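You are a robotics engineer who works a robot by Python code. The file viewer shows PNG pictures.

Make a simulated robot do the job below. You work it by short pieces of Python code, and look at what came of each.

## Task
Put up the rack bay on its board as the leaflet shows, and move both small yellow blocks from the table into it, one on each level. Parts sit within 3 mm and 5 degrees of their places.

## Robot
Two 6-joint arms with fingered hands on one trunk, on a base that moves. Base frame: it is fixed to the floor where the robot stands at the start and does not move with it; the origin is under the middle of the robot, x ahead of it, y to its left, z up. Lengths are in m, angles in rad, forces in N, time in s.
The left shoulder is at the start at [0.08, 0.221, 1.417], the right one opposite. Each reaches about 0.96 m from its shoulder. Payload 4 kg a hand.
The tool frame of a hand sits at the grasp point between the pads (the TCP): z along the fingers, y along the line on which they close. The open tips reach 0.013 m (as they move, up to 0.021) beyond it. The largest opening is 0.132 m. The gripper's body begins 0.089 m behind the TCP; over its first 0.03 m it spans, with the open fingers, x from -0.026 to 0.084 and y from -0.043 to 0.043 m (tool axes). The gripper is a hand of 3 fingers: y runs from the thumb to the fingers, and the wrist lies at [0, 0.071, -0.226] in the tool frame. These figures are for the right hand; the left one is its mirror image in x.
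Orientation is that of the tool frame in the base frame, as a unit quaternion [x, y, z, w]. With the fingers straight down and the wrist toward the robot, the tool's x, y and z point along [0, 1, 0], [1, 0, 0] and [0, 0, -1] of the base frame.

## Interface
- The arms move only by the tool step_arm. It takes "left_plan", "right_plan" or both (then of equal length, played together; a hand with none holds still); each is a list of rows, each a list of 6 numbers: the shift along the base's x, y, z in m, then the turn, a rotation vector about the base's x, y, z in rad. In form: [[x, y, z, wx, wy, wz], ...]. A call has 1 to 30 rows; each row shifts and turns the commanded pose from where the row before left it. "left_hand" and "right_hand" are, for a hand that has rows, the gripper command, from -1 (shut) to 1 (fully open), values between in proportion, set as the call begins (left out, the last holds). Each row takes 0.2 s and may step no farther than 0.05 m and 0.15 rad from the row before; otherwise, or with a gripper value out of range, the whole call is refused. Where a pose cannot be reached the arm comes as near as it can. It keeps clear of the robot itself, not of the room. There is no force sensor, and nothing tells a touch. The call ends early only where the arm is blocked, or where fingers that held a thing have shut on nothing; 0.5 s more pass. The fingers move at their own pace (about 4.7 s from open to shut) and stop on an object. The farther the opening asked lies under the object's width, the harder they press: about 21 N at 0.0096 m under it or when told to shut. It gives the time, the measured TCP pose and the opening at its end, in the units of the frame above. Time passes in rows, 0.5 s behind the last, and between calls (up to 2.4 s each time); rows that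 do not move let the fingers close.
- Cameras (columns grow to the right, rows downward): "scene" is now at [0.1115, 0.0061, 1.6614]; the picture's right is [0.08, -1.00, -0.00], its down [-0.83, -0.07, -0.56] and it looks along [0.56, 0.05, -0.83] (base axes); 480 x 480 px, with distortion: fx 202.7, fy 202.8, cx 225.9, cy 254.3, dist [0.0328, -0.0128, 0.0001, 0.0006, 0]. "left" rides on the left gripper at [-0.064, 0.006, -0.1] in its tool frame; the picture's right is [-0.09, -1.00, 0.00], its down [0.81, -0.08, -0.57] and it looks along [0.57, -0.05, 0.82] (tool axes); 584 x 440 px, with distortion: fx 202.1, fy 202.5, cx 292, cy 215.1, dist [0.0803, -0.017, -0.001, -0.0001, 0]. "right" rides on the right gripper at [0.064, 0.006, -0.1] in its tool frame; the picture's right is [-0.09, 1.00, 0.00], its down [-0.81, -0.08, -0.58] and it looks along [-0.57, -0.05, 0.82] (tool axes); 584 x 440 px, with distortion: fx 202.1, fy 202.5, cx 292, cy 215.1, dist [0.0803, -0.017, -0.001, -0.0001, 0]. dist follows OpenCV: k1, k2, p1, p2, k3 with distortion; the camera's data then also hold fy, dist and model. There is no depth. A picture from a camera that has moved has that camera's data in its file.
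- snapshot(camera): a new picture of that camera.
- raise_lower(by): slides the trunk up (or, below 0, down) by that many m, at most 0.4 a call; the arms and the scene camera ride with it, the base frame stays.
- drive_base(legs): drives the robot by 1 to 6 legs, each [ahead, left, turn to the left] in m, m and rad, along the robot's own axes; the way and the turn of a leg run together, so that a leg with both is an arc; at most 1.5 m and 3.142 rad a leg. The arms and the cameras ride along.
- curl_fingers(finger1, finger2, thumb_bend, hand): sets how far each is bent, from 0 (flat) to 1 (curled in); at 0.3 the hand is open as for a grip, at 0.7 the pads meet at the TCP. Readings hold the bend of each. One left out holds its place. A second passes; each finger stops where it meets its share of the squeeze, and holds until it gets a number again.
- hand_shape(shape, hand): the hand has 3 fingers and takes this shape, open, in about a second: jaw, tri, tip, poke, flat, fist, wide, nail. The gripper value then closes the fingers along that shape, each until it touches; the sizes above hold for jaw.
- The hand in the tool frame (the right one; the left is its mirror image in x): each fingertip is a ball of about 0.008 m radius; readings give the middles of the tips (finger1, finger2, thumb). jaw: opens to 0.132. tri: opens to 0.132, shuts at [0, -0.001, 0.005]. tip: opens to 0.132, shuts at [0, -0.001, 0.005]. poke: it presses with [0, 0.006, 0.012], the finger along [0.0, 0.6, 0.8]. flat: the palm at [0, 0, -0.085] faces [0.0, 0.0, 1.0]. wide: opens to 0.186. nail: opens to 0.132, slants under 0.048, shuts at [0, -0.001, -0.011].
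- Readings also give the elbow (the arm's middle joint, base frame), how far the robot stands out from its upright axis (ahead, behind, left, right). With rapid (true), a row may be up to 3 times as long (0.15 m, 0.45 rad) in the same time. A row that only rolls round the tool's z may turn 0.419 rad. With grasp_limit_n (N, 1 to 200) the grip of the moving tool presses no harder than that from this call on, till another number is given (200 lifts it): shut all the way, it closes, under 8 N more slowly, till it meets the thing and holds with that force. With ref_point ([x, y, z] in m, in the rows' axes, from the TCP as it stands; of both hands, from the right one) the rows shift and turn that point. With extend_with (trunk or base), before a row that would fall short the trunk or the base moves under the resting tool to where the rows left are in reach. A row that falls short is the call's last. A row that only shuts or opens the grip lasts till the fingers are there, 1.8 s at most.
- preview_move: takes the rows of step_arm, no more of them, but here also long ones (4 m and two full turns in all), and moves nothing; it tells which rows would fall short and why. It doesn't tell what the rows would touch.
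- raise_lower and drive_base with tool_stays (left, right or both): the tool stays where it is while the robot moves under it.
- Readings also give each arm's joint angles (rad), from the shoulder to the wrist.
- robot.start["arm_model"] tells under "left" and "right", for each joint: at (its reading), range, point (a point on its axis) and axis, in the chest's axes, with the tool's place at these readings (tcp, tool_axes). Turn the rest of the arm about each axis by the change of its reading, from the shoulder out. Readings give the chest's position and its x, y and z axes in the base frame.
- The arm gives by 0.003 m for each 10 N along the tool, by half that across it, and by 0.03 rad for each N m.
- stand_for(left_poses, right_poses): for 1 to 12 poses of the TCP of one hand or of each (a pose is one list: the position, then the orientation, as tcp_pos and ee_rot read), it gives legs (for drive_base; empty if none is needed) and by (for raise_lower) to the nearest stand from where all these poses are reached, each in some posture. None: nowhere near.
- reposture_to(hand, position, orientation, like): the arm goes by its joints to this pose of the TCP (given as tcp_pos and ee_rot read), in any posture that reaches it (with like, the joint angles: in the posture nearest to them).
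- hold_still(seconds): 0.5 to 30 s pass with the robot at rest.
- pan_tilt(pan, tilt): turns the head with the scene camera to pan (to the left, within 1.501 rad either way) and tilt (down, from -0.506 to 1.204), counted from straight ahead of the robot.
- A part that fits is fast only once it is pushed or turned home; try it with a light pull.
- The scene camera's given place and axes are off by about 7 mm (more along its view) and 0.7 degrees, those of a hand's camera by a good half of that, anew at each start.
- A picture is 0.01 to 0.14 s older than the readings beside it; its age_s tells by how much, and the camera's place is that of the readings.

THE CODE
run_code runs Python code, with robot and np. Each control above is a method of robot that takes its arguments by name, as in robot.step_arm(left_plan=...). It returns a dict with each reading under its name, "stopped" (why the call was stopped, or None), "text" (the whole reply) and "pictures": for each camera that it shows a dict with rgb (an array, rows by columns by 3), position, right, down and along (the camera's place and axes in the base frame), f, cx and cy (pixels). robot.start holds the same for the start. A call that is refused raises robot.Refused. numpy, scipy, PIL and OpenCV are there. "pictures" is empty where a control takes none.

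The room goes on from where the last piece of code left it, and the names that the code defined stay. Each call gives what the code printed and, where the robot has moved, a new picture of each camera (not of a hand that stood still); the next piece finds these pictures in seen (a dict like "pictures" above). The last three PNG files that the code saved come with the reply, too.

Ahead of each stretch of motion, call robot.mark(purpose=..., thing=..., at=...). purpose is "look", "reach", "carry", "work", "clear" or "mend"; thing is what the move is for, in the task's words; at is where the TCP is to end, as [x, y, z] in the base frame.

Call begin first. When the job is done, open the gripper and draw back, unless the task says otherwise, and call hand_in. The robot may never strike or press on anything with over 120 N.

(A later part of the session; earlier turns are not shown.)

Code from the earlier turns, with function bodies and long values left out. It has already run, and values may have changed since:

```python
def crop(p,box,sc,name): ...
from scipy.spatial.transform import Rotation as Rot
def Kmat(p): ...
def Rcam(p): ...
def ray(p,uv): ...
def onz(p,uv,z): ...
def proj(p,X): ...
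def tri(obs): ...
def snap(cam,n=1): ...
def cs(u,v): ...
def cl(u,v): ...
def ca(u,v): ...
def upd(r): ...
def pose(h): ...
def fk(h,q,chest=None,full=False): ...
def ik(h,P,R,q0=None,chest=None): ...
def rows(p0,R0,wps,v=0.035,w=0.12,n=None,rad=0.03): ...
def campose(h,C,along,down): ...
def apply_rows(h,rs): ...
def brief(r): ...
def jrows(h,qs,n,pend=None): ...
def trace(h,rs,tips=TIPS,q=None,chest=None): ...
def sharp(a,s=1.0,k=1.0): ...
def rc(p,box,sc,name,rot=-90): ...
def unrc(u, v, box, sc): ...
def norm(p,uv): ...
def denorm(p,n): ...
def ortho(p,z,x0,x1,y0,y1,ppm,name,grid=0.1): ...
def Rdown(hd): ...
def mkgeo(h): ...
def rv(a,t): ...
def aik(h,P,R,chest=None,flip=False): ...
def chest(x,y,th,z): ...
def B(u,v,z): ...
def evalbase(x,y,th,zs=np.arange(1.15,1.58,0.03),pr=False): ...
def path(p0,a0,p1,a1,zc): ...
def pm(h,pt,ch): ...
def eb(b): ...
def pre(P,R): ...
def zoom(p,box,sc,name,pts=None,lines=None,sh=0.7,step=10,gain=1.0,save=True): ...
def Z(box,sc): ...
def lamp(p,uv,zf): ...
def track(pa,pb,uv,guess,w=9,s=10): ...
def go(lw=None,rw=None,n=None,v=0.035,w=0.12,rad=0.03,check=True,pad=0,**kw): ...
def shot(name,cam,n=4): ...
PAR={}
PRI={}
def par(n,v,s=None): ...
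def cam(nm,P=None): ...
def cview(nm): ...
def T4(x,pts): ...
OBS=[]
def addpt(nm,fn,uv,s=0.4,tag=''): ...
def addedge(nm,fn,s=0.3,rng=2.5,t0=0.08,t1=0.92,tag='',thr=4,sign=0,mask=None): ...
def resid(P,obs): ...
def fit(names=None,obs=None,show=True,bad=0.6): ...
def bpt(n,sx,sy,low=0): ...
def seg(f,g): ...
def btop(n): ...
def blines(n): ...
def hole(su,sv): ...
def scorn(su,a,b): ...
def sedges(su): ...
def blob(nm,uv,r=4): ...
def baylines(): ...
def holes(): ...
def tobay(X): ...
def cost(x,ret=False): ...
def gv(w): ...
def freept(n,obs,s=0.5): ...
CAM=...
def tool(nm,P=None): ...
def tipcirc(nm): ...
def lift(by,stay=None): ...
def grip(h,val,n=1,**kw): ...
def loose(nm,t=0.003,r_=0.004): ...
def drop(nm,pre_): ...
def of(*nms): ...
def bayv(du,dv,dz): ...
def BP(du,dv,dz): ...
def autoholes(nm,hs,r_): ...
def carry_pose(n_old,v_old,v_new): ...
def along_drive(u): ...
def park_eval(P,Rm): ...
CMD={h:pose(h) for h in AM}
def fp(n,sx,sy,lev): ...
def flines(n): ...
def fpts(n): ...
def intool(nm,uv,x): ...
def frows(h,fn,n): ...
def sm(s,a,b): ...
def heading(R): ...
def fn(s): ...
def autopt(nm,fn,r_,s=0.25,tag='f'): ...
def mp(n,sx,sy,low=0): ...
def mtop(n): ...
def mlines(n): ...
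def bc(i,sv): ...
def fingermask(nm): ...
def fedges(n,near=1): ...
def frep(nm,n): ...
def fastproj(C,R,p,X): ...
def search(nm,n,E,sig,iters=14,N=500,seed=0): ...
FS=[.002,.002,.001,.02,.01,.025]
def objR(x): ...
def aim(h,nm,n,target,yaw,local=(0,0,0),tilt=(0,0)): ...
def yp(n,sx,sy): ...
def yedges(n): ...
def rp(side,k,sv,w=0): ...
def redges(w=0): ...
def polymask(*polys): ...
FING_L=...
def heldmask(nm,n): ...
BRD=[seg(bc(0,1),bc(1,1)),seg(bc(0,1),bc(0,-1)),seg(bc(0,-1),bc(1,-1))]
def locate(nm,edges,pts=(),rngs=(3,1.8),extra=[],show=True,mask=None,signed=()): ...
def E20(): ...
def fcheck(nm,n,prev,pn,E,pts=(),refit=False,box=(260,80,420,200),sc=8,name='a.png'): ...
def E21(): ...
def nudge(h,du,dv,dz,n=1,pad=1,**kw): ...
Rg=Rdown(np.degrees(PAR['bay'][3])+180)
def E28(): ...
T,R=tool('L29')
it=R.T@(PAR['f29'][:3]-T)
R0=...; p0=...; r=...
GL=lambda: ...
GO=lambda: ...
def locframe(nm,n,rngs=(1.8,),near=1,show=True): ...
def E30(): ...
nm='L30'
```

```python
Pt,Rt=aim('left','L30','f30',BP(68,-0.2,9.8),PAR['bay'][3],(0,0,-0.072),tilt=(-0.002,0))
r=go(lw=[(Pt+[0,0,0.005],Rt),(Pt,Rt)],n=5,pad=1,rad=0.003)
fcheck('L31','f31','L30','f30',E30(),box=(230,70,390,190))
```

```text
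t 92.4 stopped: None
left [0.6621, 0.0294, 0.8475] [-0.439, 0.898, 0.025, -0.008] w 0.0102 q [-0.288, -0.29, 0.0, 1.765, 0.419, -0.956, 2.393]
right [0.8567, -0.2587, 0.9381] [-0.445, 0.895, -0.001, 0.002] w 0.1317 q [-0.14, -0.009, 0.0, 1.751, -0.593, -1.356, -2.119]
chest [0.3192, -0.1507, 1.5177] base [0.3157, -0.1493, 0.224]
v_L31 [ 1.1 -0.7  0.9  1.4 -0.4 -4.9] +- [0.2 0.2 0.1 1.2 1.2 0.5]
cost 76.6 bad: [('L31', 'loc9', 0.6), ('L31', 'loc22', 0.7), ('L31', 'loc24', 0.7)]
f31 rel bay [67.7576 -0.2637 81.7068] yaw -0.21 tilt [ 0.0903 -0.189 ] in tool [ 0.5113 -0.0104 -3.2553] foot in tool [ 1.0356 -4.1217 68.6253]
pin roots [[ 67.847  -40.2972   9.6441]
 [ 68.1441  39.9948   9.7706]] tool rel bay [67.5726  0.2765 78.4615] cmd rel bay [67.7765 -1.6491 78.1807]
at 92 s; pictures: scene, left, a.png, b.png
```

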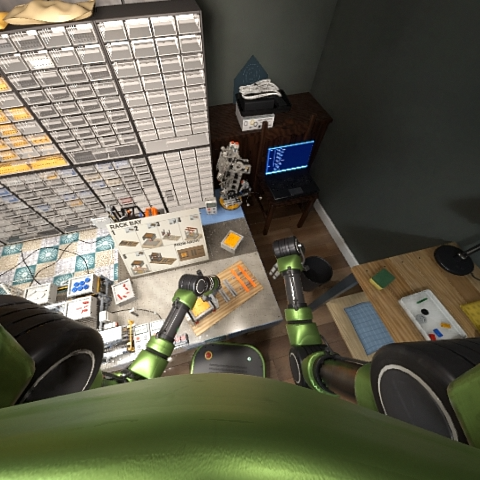

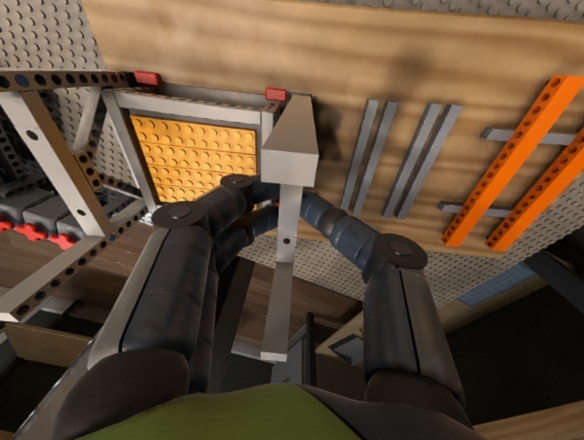

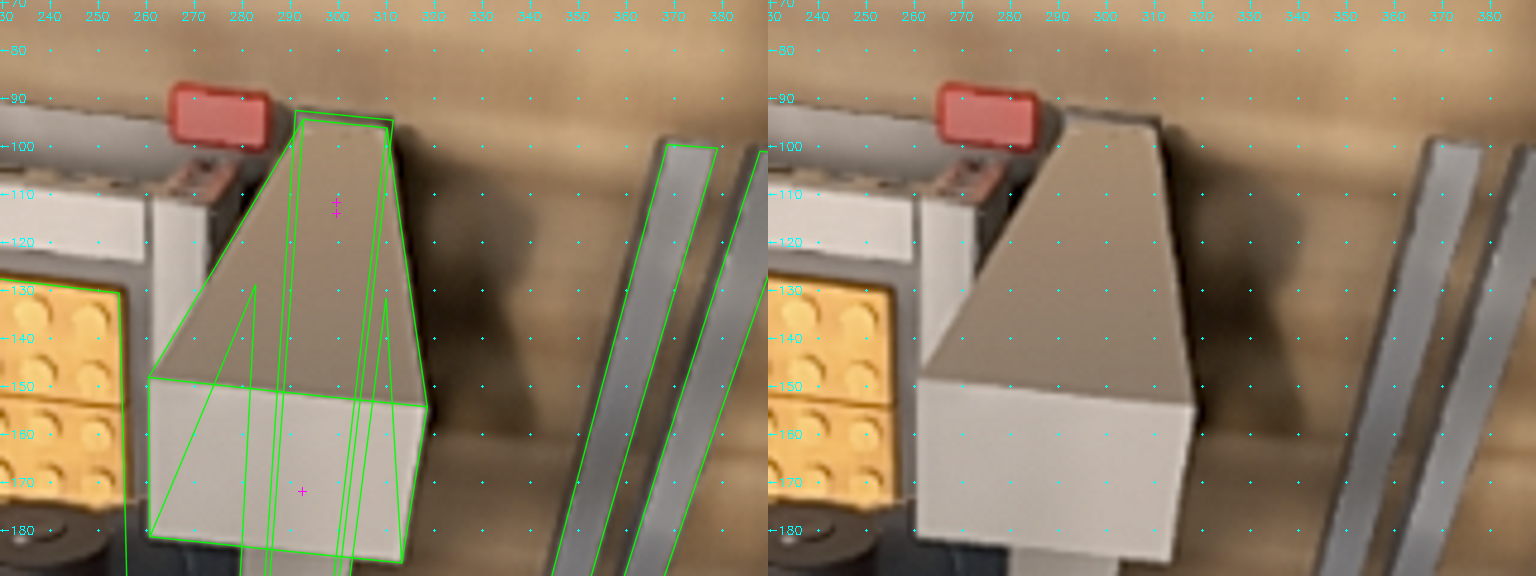

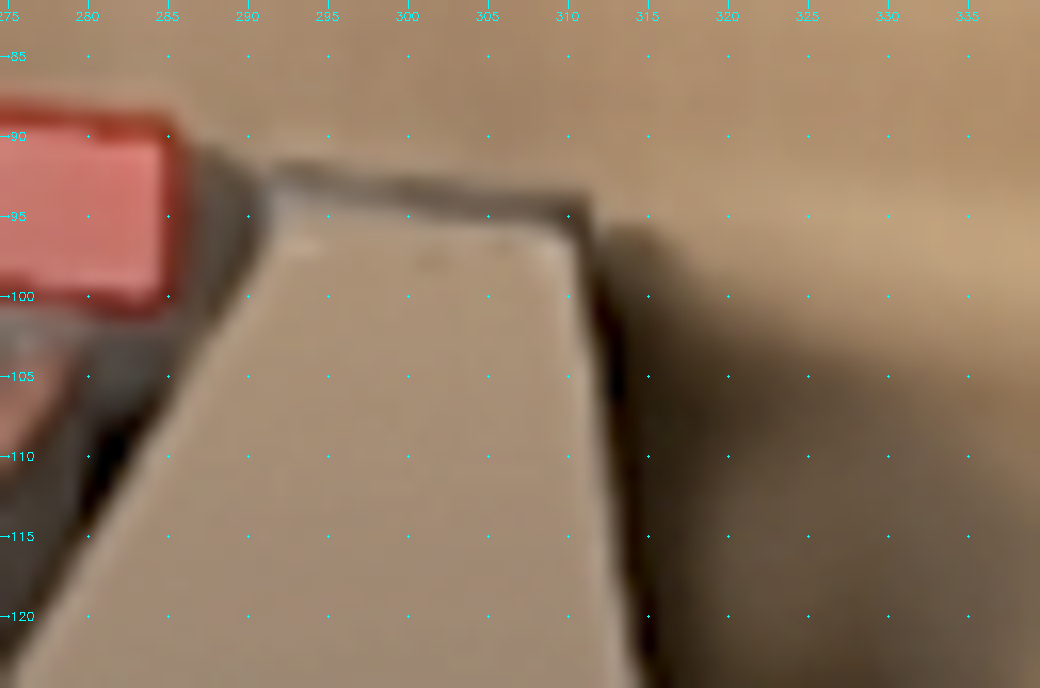

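```python
robot.mark(purpose='work',thing='side frame (second), press into the socket',at=BP(68,0,66).tolist())
r=nudge('left',0.1,0.4,-6.0,n=3,pad=0)
fcheck('L32','f32','L31','f31',E30(),refit=True,box=(230,70,390,190))
if tobay(PAR['f32'][:3])[2]<77.0 and abs(np.degrees(PAR['f32'][4]))<1:
    r=nudge('left',0,0,-9.5,n=4); print(r['left_fingertips'],r['chest axes'])
    fcheck('L33','f33','L32','f32',E30(),refit=True,box=(230,70,390,190))
```

```text
t 93.6 stopped: None
left [0.6619, 0.029, 0.8414] [-0.439, 0.898, 0.025, -0.008] w 0.0102 q [-0.288, -0.284, 0.0, 1.742, 0.424, -0.939, 2.384]
right [0.8567, -0.2587, 0.9382] [-0.445, 0.895, -0.001, 0.002] w 0.1317 q [-0.14, -0.009, 0.0, 1.751, -0.593, -1.356, -2.119]
chest [0.3191, -0.1507, 1.5177] base [0.3157, -0.1493, 0.224]
v_L32 [ 0.   0.4  0.4  2.6 -0.8 -2.9] +- [0.2 0.2 0.1 1.2 1.2 0.7]
cost 62.4 bad: [('L32', 'loc24', 0.7)]
5.2822139406845405
f32 [ 662.8   30.1  845.2 -667.3    3.6    4. ] +- [0.  0.  0.1 0.6 0.5 0.8]
cost 35.5 bad: [('L32', 'fr9', 0.6)]
f32 rel bay [68.3881  0.0517 75.241 ] yaw -0.19 tilt [0.2034 0.2284] in tool [ 0.6037 -0.0993 -3.1906] foot in tool [ 1.0398 -3.7049 68.7178]
pin roots [[ 67.9689 -39.8376   3.0994]
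 [ 68.235   40.4541   3.3845]] tool rel bay [68.1176  0.6864 72.0664] cmd rel bay [67.8765 -1.2491 72.1807]
t 94.9 stopped: None
left [0.6632, 0.0296, 0.8377] [-0.441, 0.897, 0.024, -0.006] w 0.0108 q [-0.286, -0.278, 0.0, 1.721, 0.431, -0.925, 2.374]
right [0.856, -0.2589, 0.9374] [-0.445, 0.896, -0.003, 0.003] w 0.1317 q [-0.14, -0.007, 0.0, 1.747, -0.593, -1.354, -2.119]
chest [0.3183, -0.1483, 1.5184] base [0.3156, -0.1493, 0.224]
[[-0.0128, 0.0104, 0.0048], [0.012, 0.0109, 0.0039], [0.0003, -0.012, 0.0032]] [[0.976, 0.2176, -0.0002], [-0.2176, 0.976, 0.0], [0.0002, 0.0, 1.0]]
v_L33 [ 1.5  0.4  0.2  2.9 -1.  -3.8] +- [0.2 0.2 0.1 1.2 1.2 0.7]
cost 77.9 bad: [('L33', 'loc9', 0.6), ('L33', 'loc22', 0.6), ('L33', 'loc24', 0.7)]
5.3208782237089896
f33 [ 663.2   30.   842.1 -668.8   -1.7   11.2] +- [0.  0.  0.1 0.6 0.5 0.8]
cost 34.6 bad: []
f33 rel bay [68.7416  0.2479 72.0742] yaw -0.28 tilt [-0.0987  0.6434] in tool [ 0.7538 -0.0192 -4.6039] foot in tool [ 1.6948 -2.7814 67.3369]
pin roots [[ 67.7383 -40.0179   0.148 ]
 [ 68.1266  40.2736   0.0097]] tool rel bay [68.495   1.0544 67.4858] cmd rel bay [67.8765 -1.2491 62.6807]
at 95 s; pictures: scene, left, a.png, b.png
```

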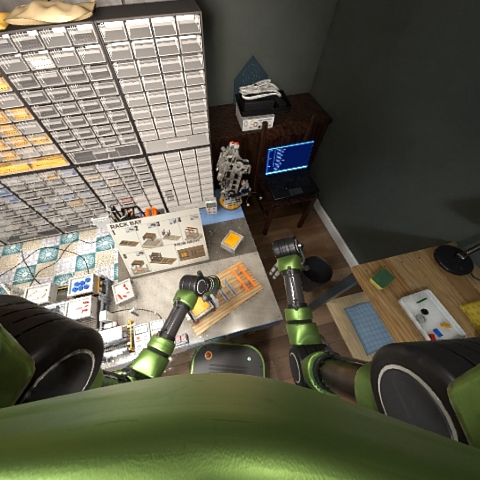

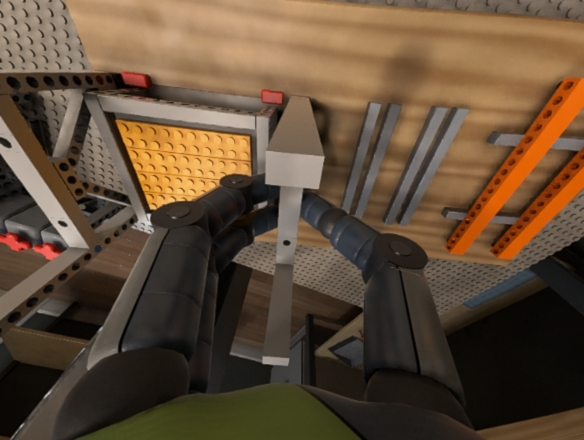

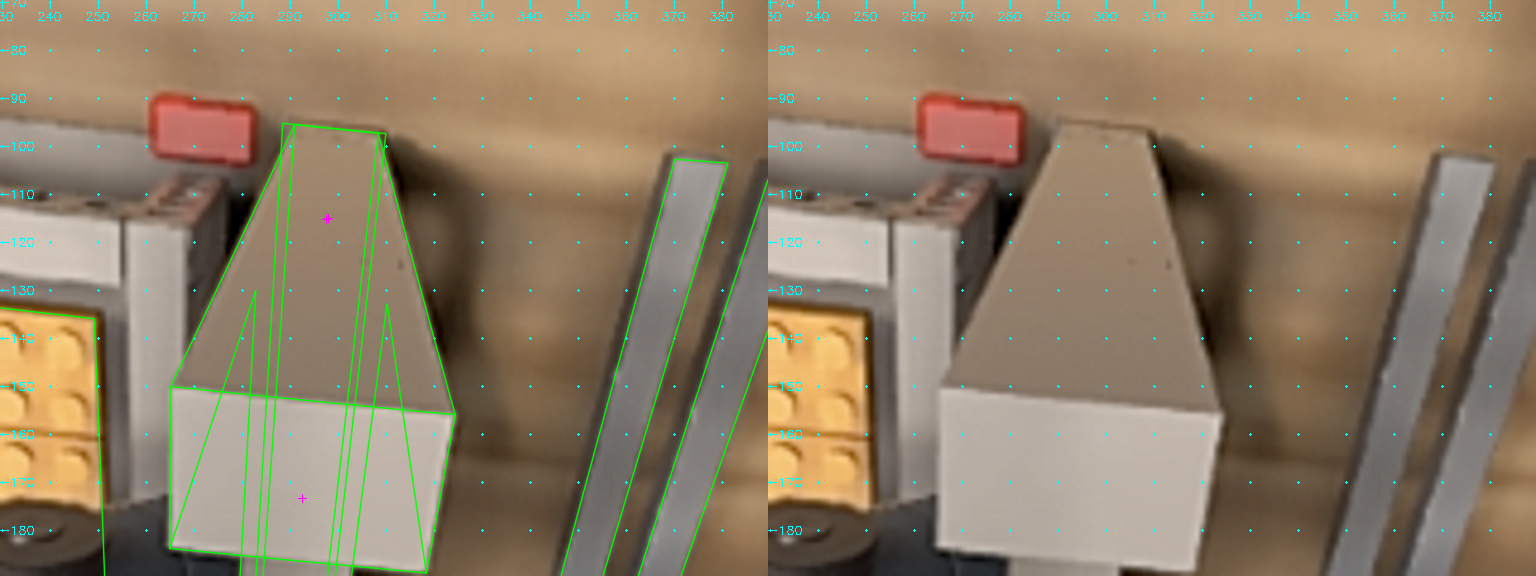

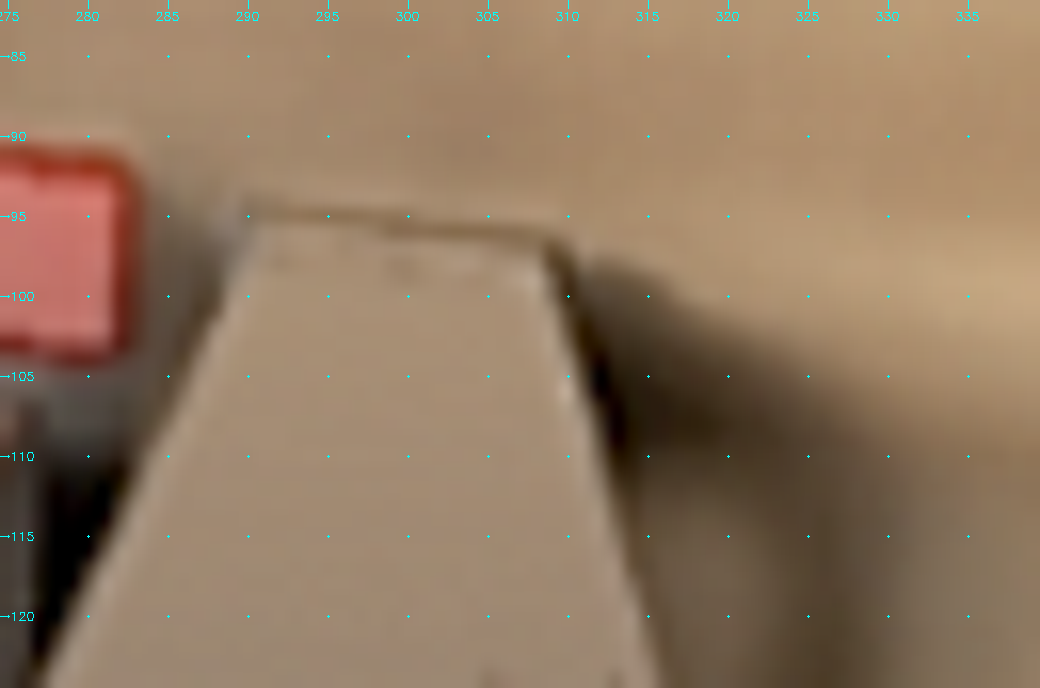

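```python
robot.mark(purpose='work',thing='side frame (second), light pull',at=BP(68,0,71).tolist())
r=nudge('left',-0.3,0,8.8,n=3); print(r['left_fingertips'],r['chest axes'])
fcheck('L34','f34','L33','f33',E30(),refit=True,box=(230,70,390,190))
```

```text
t 96.0 stopped: None
left [0.662, 0.0297, 0.8386] [-0.439, 0.898, 0.024, -0.009] w 0.0102 q [-0.286, -0.286, 0.0, 1.737, 0.428, -0.932, 2.377]
right [0.8575, -0.2595, 0.9384] [-0.445, 0.896, -0.001, 0.002] w 0.1317 q [-0.14, -0.009, 0.0, 1.752, -0.593, -1.356, -2.119]
chest [0.3197, -0.1495, 1.5177] base [0.3158, -0.1493, 0.222]
[[-0.0128, 0.0104, 0.0048], [0.012, 0.0109, 0.0039], [-0.0001, -0.0134, 0.0035]] [[0.9761, 0.2172, -0.0019], [-0.2172, 0.9761, 0.0001], [0.0019, 0.0003, 1.0]]
v_L34 [ 1.7 -0.1  1.   2.7  1.9 -6.4] +- [0.2 0.2 0.1 1.2 1.2 0.7]
cost 85.0 bad: [('L34', 'loc9', 0.7), ('L34', 'loc24', 0.7)]
5.329677198763224
f34 [ 662.6   30.1  842.2 -669.1    2.8    3.9] +- [0.  0.  0.1 0.6 0.5 0.8]
cost 34.3 bad: []
f34 rel bay [68.2118 -0.0671 72.1815] yaw -0.30 tilt [0.1576 0.2255] in tool [ 0.5637 -0.5221 -2.8583] foot in tool [ 1.0309 -4.0494 69.0537]
pin roots [[ 67.7224 -40.0131   0.0719]
 [ 68.1367  40.2781   0.2928]] tool rel bay [67.5406  0.5243 69.3602] cmd rel bay [67.5765 -1.2491 71.4807]
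at 96 s; pictures: scene, a.png, b.png
```

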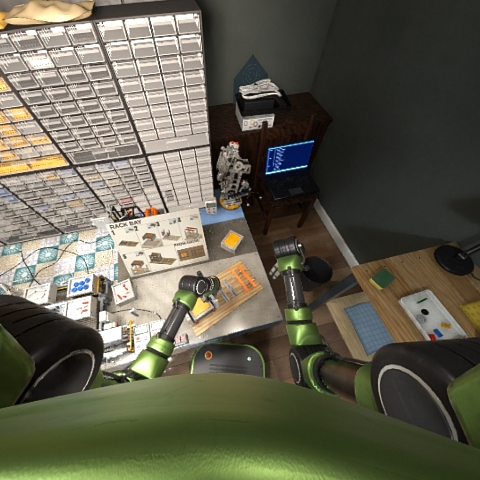

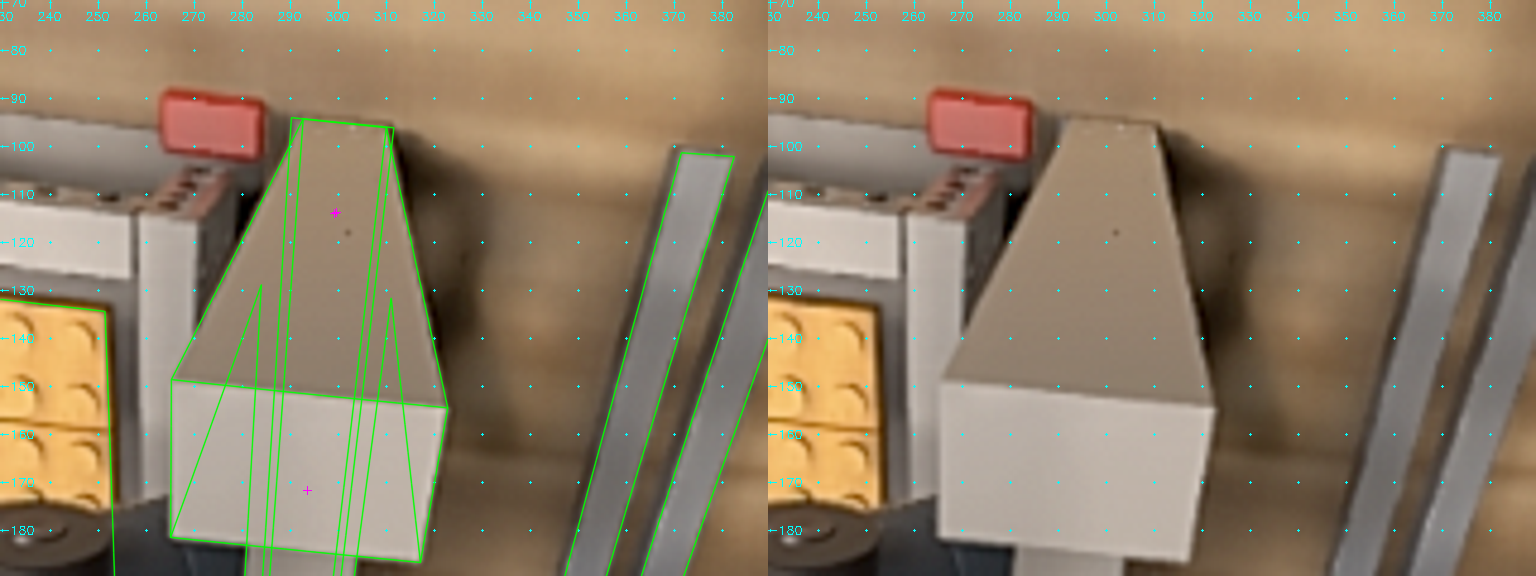

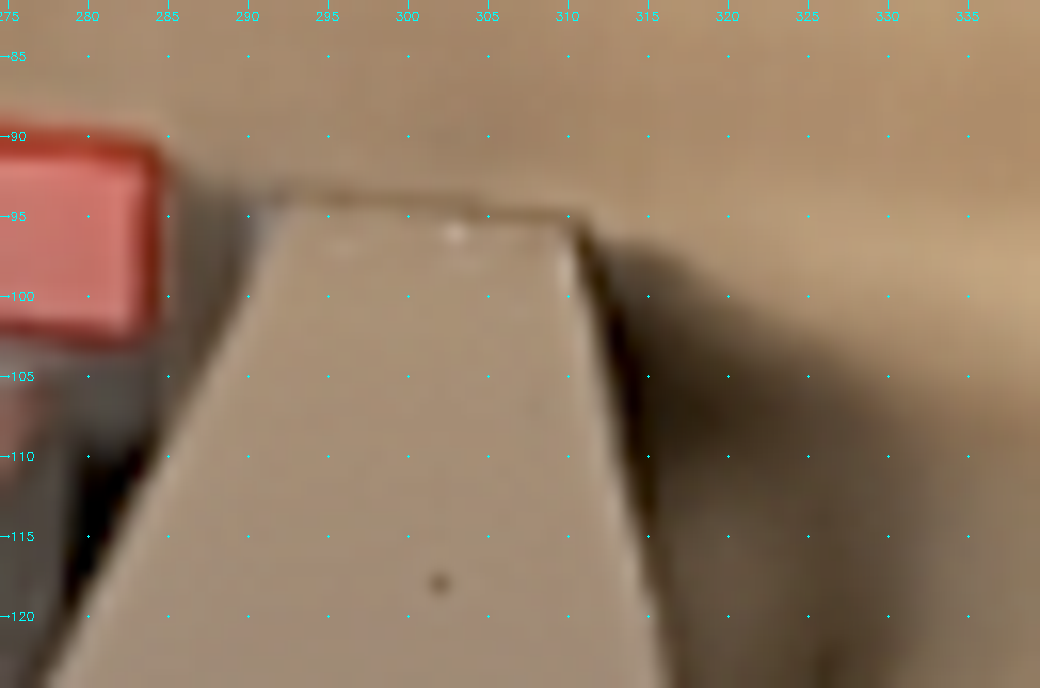

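```python
U_=bayv(1000,0,0); V_=bayv(0,1000,0)
Robs=Rot.from_rotvec(-U_*np.radians(32))*Rg; Pobs=BP(0,116,52)
C=Pobs+Robs.apply(CAM['left'][0]); print('cam',tobay(C),'z',Robs.apply([0,0,1]),aik('left',Pobs,Robs),'wrist',Pobs+Robs.apply([0,.071,-.226]))
c=(np.array([BP(s*68,t*24,72) for s in (-1,1) for t in (-1,1)])-C)@(Robs.as_matrix()@CAM['left'][1]); print(c[:,:2]/c[:,2:]*203+[292,215])
n=18
p0,R0=CMD['left']
pl_=rows(p0,R0,[(BP(68,88,80),R0),(Pobs,Robs)],v=0.02,w=0.09,n=14,rad=0.015)+[[0.]*6]*(n-14)
pr_=rows(*CMD['right'],[(BP(239,0,65),Rg)],n=n)
t=robot.preview_move(left_plan=pl_,right_plan=pr_)['text']; print(t)
if 'every row' in t:
    robot.mark(purpose='clear',thing='side frame (second)',at=Pobs.tolist())
    grip('left',gv(0.036))
    robot.mark(purpose='reach',thing='orange beam (first)',at=BP(239,0,9).tolist())
    r=upd(robot.step_arm(left_plan=pl_,right_plan=pr_,left_hand=1,right_hand=gv(0.027))); apply_rows('left',pl_); apply_rows('right',pr_); brief(r); print(r['right_fingertips'])
    shot('L35','left',8); loose('L35'); shot('R35','right',8); loose('R35')
    par('frB',np.r_[BP(68,0,72),PAR['bay'][3],0,0])
    zoom(cview('L35'),(160,130,420,390),4.5,'a.png',step=20,lines=flines('frA')+flines('frB')+blines('blkA'),pts=fpts('frA')+fpts('frB'),gain=1.3)
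    zoom(cview('R35'),(140,20,584,300),3.4,'b.png',step=20,lines=mlines('bm1')+mlines('bm2')+[e(PAR) for e in redges()+redges(1)]+flines('frB')+tipcirc('R35'),gain=1.3)
```

```text
cam [ -5.6892 223.3103 102.3913] z [-0.3266 -0.4173 -0.848 ] (array([ 0.3346,  0.1724,  0.    ,  1.082 ,  0.8394, -1.5205,  1.9688]), np.float64(0.486639608512226), np.float64(1.1551740075674413)) wrist [0.6983 0.3016 1.0137]
[[223.2849 269.0015]
 [211.4428 261.8219]
 [338.4013 276.0207]
 [352.516  270.6567]]
every row is in reach
left fingertips at the last pose, as now bent (base frame): [[0.677, 0.176, 0.811], [0.665, 0.161, 0.824], [0.69, 0.154, 0.819]]
right fingertips at the last pose, as now bent (base frame): [[0.73, -0.039, 0.829], [0.745, -0.02, 0.829], [0.855, -0.121, 0.831]]
t 97.2 stopped: None
left [0.6623, 0.0296, 0.8409] [-0.439, 0.898, 0.024, -0.009] w 0.0359 q [-0.286, -0.286, 0.0, 1.742, 0.424, -0.937, 2.382]
right [0.8573, -0.2593, 0.9384] [-0.445, 0.896, -0.001, 0.002] w 0.1317 q [-0.14, -0.009, 0.0, 1.751, -0.593, -1.356, -2.119]
chest [0.32, -0.1497, 1.5185] base [0.3157, -0.1493, 0.224]
[[-0.0113, 0.025, 0.0048], [0.0122, 0.0251, 0.0056], [0.0004, -0.0261, 0.0044]] [0.6, 0.6, 0.59]
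t 101.9 stopped: None
left [0.6809, 0.1649, 0.8233] [-0.421, 0.864, -0.123, -0.246] w 0.1303 q [0.34, 0.157, 0.0, 1.108, 0.841, -1.527, 1.967]
right [0.7957, -0.074, 0.8341] [-0.437, 0.9, -0.003, 0.001] w 0.0272 q [-0.606, 0.169, 0.0, 1.232, -0.714, -1.389, -1.52]
chest [0.3198, -0.1477, 1.5171] base [0.3157, -0.1493, 0.224]
[[0.0121, 0.0212, 0.005], [-0.0127, 0.021, 0.0049], [0.0, -0.0228, 0.0037]]
at 102 s; pictures: scene, right, left, a.png, b.png
```

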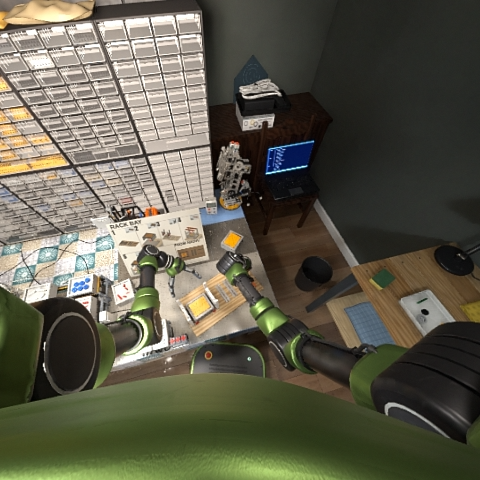

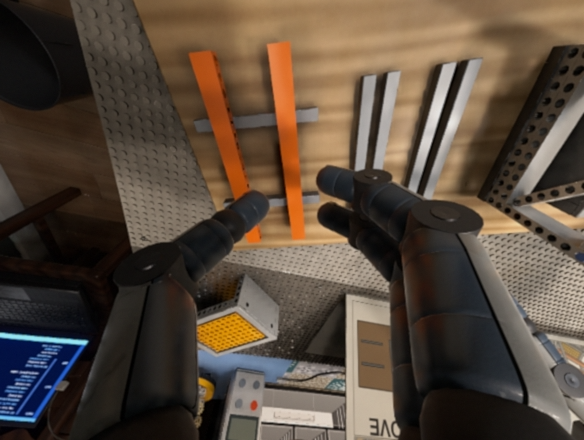

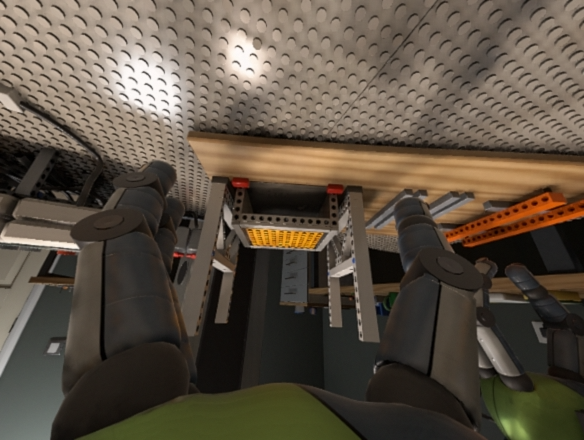

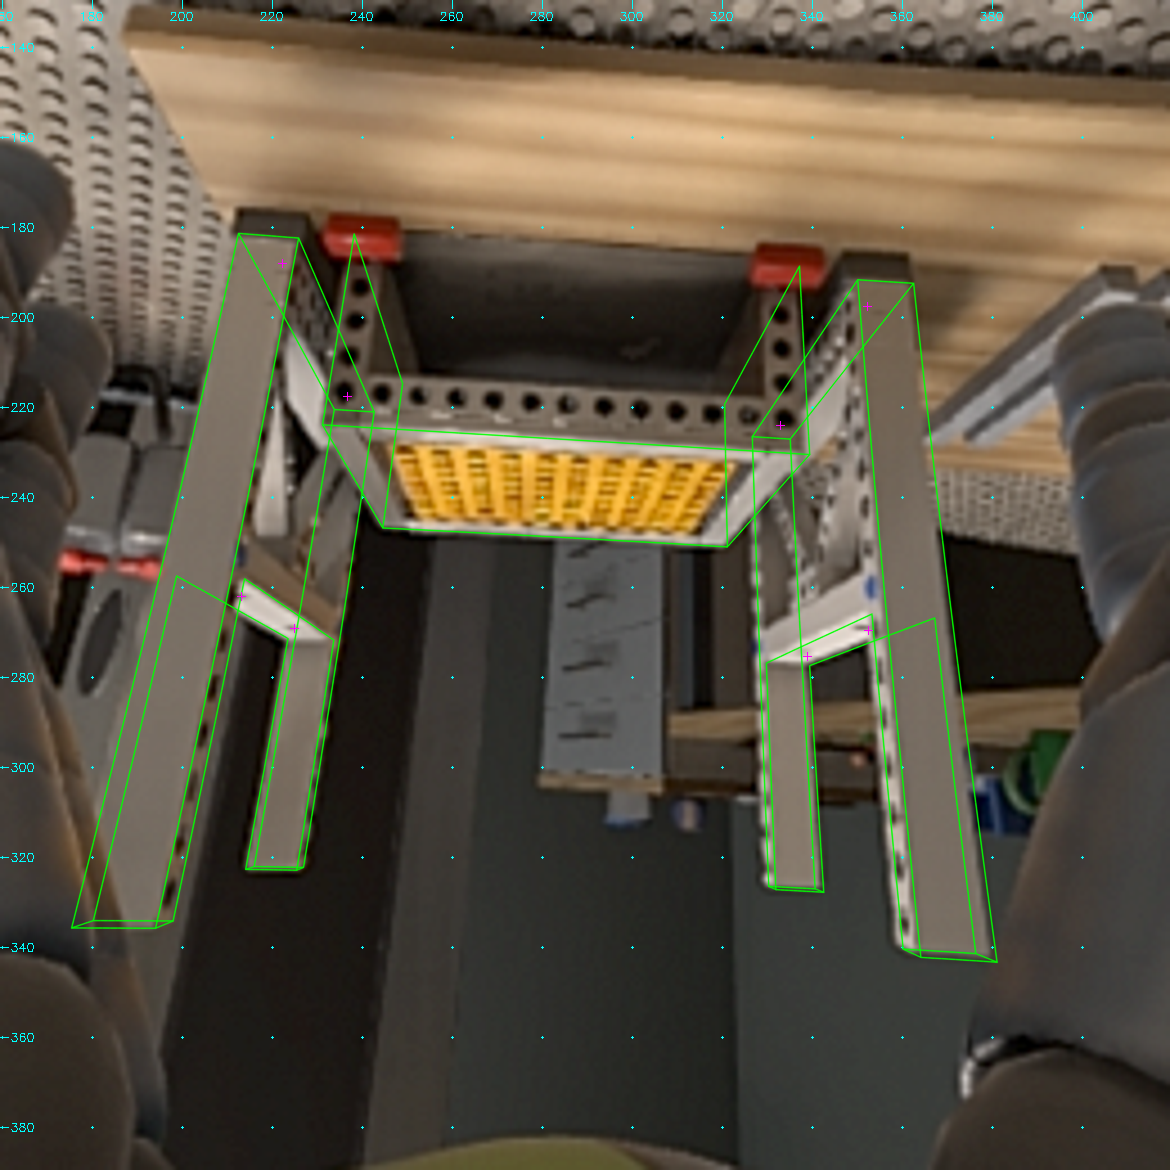

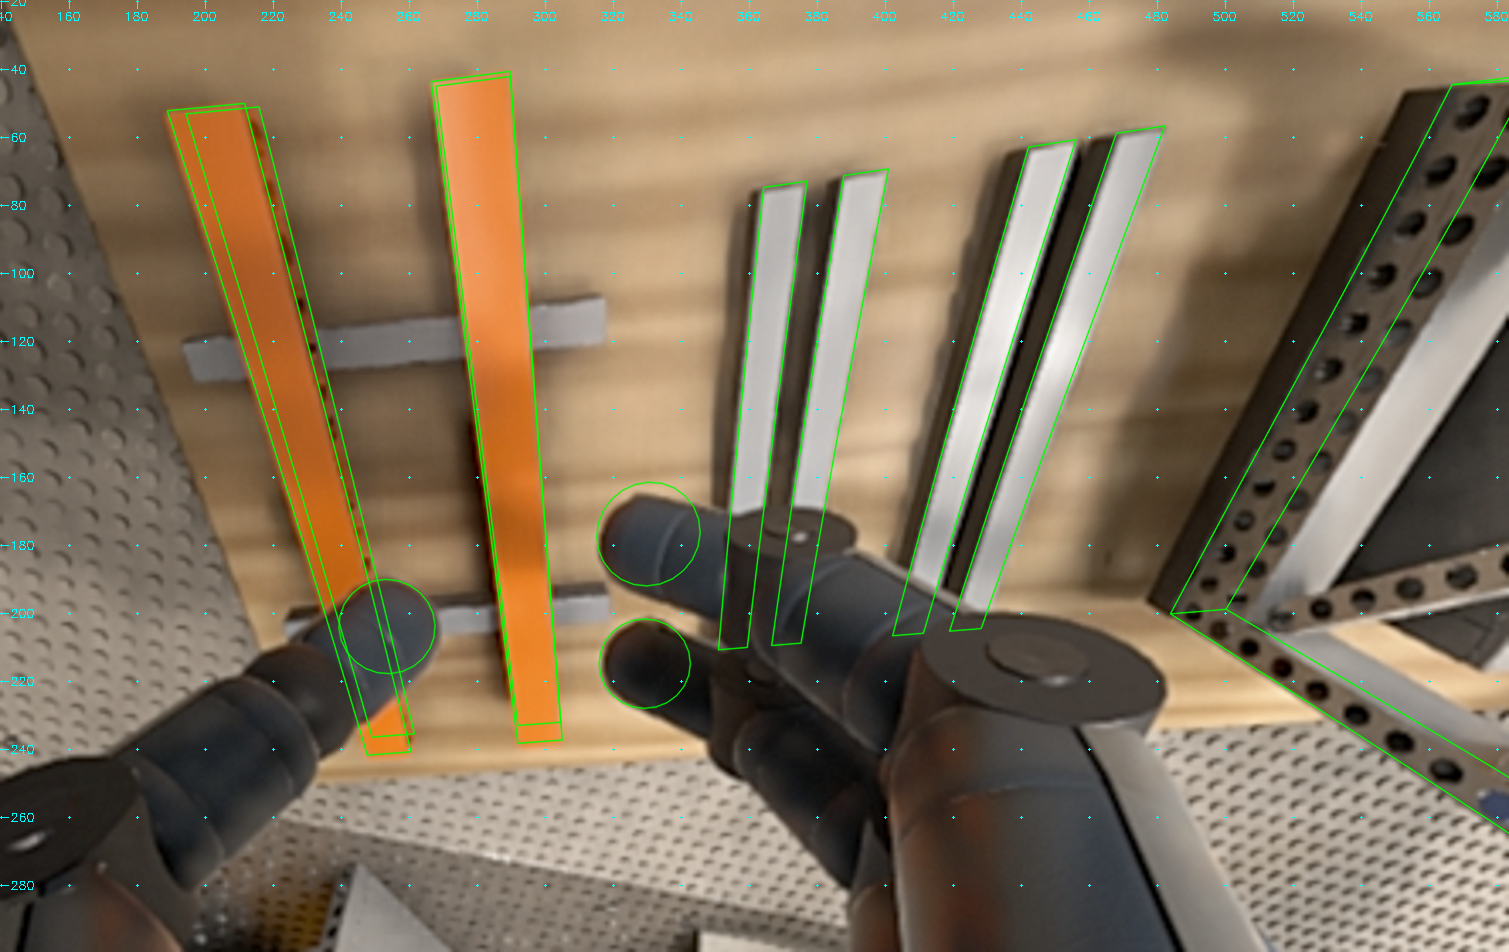

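```python
FING_R=[[(584-x,y) for x,y in q] for q in FING_L]
mR=polymask([(316,165),(345,166),(392,168),(400,185),(425,198),(485,210),(530,440),(380,440),(375,270),(316,228)],[(270,190),(240,190),(200,225),(160,240),(110,260),(60,440),(200,440),(200,285),(270,222)])
OPEN_L=polymask([(178,160),(140,158),(108,180),(100,210),(68,222),(55,440),(200,440),(180,290),(186,205)],[(392,195),(430,195),(445,248),(480,265),(490,440),(365,440),(398,285)])
locate('R35',redges()+redges(1)+mtop('bm1')+[mtop('bm2')[i] for i in (0,2,3)],mask=mR,rngs=(2,1.5))
def FE35():
    E=[]
    for n_,s in (('frA',1),('frB',-1)):
        E+=[seg(fp(n_,-s,1,'top'),fp(n_,-s,1,'bot')),seg(fp(n_,-s,-1,'topi'),fp(n_,-s,-1,'rung')),seg(fp(n_,-1,1,'bot'),fp(n_,1,1,'bot')),seg(fp(n_,-1,1,'top'),fp(n_,1,1,'top')),seg(fp(n_,-1,-1,'topi'),fp(n_,1,-1,'topi')),seg(fp(n_,s,1,'rung'),fp(n_,s,-1,'rung')),seg(fp(n_,-1,-1,'rung'),fp(n_,1,-1,'rung')),seg(fp(n_,s,1,'topi'),fp(n_,s,1,'rung'))]
    return E
locate('L35',FE35()+[btop('blkA')[1],btop('blkA')[3],BRD[0]],mask=OPEN_L,rngs=(2,1.5))
for n_ in ('frA','frB'): PRI[n_]=(PAR[n_].copy(),np.array([.01,.01,.01,.02,.005,.01]))
for v_ in ('L30','L31','L34'):
    for s,r_ in ((1,9),(-1,6.5)):
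        if proj(cview(v_),fp('frA',0,s,'hole')(PAR))[0,0]>20: print(v_,autopt(v_,fp('frA',0,s,'hole'),r_,0.4,'ha'))
    loose(v_)
par('blk2',[1.005,0.03,0.795,np.radians(-10)])
z35=lambda u,v:(u,v)
SKIP=['v_L21','v_L22','v_L24','v_L25','v_L26','v_L27','v_L29','v_L32','v_L33','v_L9','v_L10','v_R19']
GL=lambda:[n for n in PAR if not(n[0] in 'fm' and n[1:].isdigit()) and n not in SKIP+['blk2']]
fit(names=GL(),obs=GO(),show=['he_left','he_right','bay','sdim','fdim','frA','frB','v_L35','v_R35','mdim'],bad=0.9)
for n_ in ('blkA','bm1','bm2','frA','frB'): print(n_,tobay(PAR[n_][:3]),np.degrees(PAR[n_][3]-PAR['bay'][3]))
T,R=tool('R35'); print('tool',tobay(T),'cmd',tobay(CMD['right'][0]),'beam in tool',R.T@(PAR['bm1'][:3]-T),'rot err',np.degrees((Rot.from_matrix(R)*Rg.inv()).as_rotvec()))
zoom(cview('L35'),(430,170,584,290),9,'a.png',lines=mlines('bm1'),gain=1.5)
zoom(cview('R35'),(180,260,300,370),9,'b.png',gain=1.2)
zoom(cview('R15'),(285,255,375,325),12,'c.png',gain=1.2);
```

```text
v_R35 [ 0.2  0.8 -0.7 -6.6  3.3  3.4] +- [0.3 0.4 0.2 2.3 1.5 0.5]
cost 67.6 bad: []
v_L35 [ 1.4 -0.1  0.8 -0.9 -4.2 -2.6] +- [0.3 0.2 0.3 1.3 0.8 1.2]
cost 45.2 bad: []
L30 [-1.1  0.4]
L30 [-0.7  0.5]
L31 [-2.   0.5]
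L31 [-1.1  0.9]
L34 [-1.1  1. ]
he_left [ 2.2  0.5 -3.2 -0.6 -6.   9. ] +- [0.4 0.7 0.9 1.  1.4 1.7]
he_right [-0.1  1.8  5.4  1.8  2.5  0.5] +- [1.1 1.1 1.4 2.1 2.2 2.4]
bay [ 608.8   72.3  769.9 -662.9] +- [0.5 0.4 1.  2. ]
sdim [67.8 40.1  7.7 52. ] +- [0.1 0.1 0.  0.1]
fdim [ 6.3 51.9 55.8 71.3 24.  -4.1 44.1] +- [0.  0.1 0.1 0.3 0.1 0.1 0.1]
mdim [72.1  6.4  8. ] +- [0.1 0.1 3. ]
frA [ 554.5  114.4  841.6 -663.3    1.5   -1.6] +- [0.6 0.5 1.1 3.6 2.9 3.9]
v_L35 [-0.6 -0.5  0.9  2.3 -1.8 -2.3] +- [1.2 1.  0.8 2.4 2.4 2.6]
v_R35 [-0.3 -0.1 -0.7 -1.5 -2.   0.7] +- [0.9 0.8 1.1 2.8 2.4 2.1]
frB [ 660.9   31.3  841.5 -662.6    2.4    0.3] +- [0.8 0.7 1.1 4.1 2.6 4.1]
cost 947.5 bad: [('L0', 'foot', 1.0), ('L11', 'bc', 1.4), ('L16', 'f', 1.1), ('L16', 'm', 1.2), ('L0', 'brd', 1.0), ('L17', 'c', 1.3), ('L17', 'c', 1.3), ('L28', 'loc1', 0.9), ('L30', 'loc26', 0.9)]
blkA [-0.6728 -0.1239 39.0831] -0.15184331491889497
bm1 [238.5609   0.063   10.8091] 90.00581176367828
bm2 [282.8529   0.1542  10.2929] 89.94647958528161
frA [-68.7283  -0.2897  71.6641] -0.022661888602315737
frB [66.2556 -0.287  71.5931] 0.018672944058489276
tool [237.5668  -0.9105  63.0334] cmd [239.0899  -0.3068  65.051 ] beam in tool [-0.001  -0.0007  0.0522] rot err [-0.2282 -0.2335 -0.1783]
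at 102 s; pictures: a.png, b.png, c.png
```

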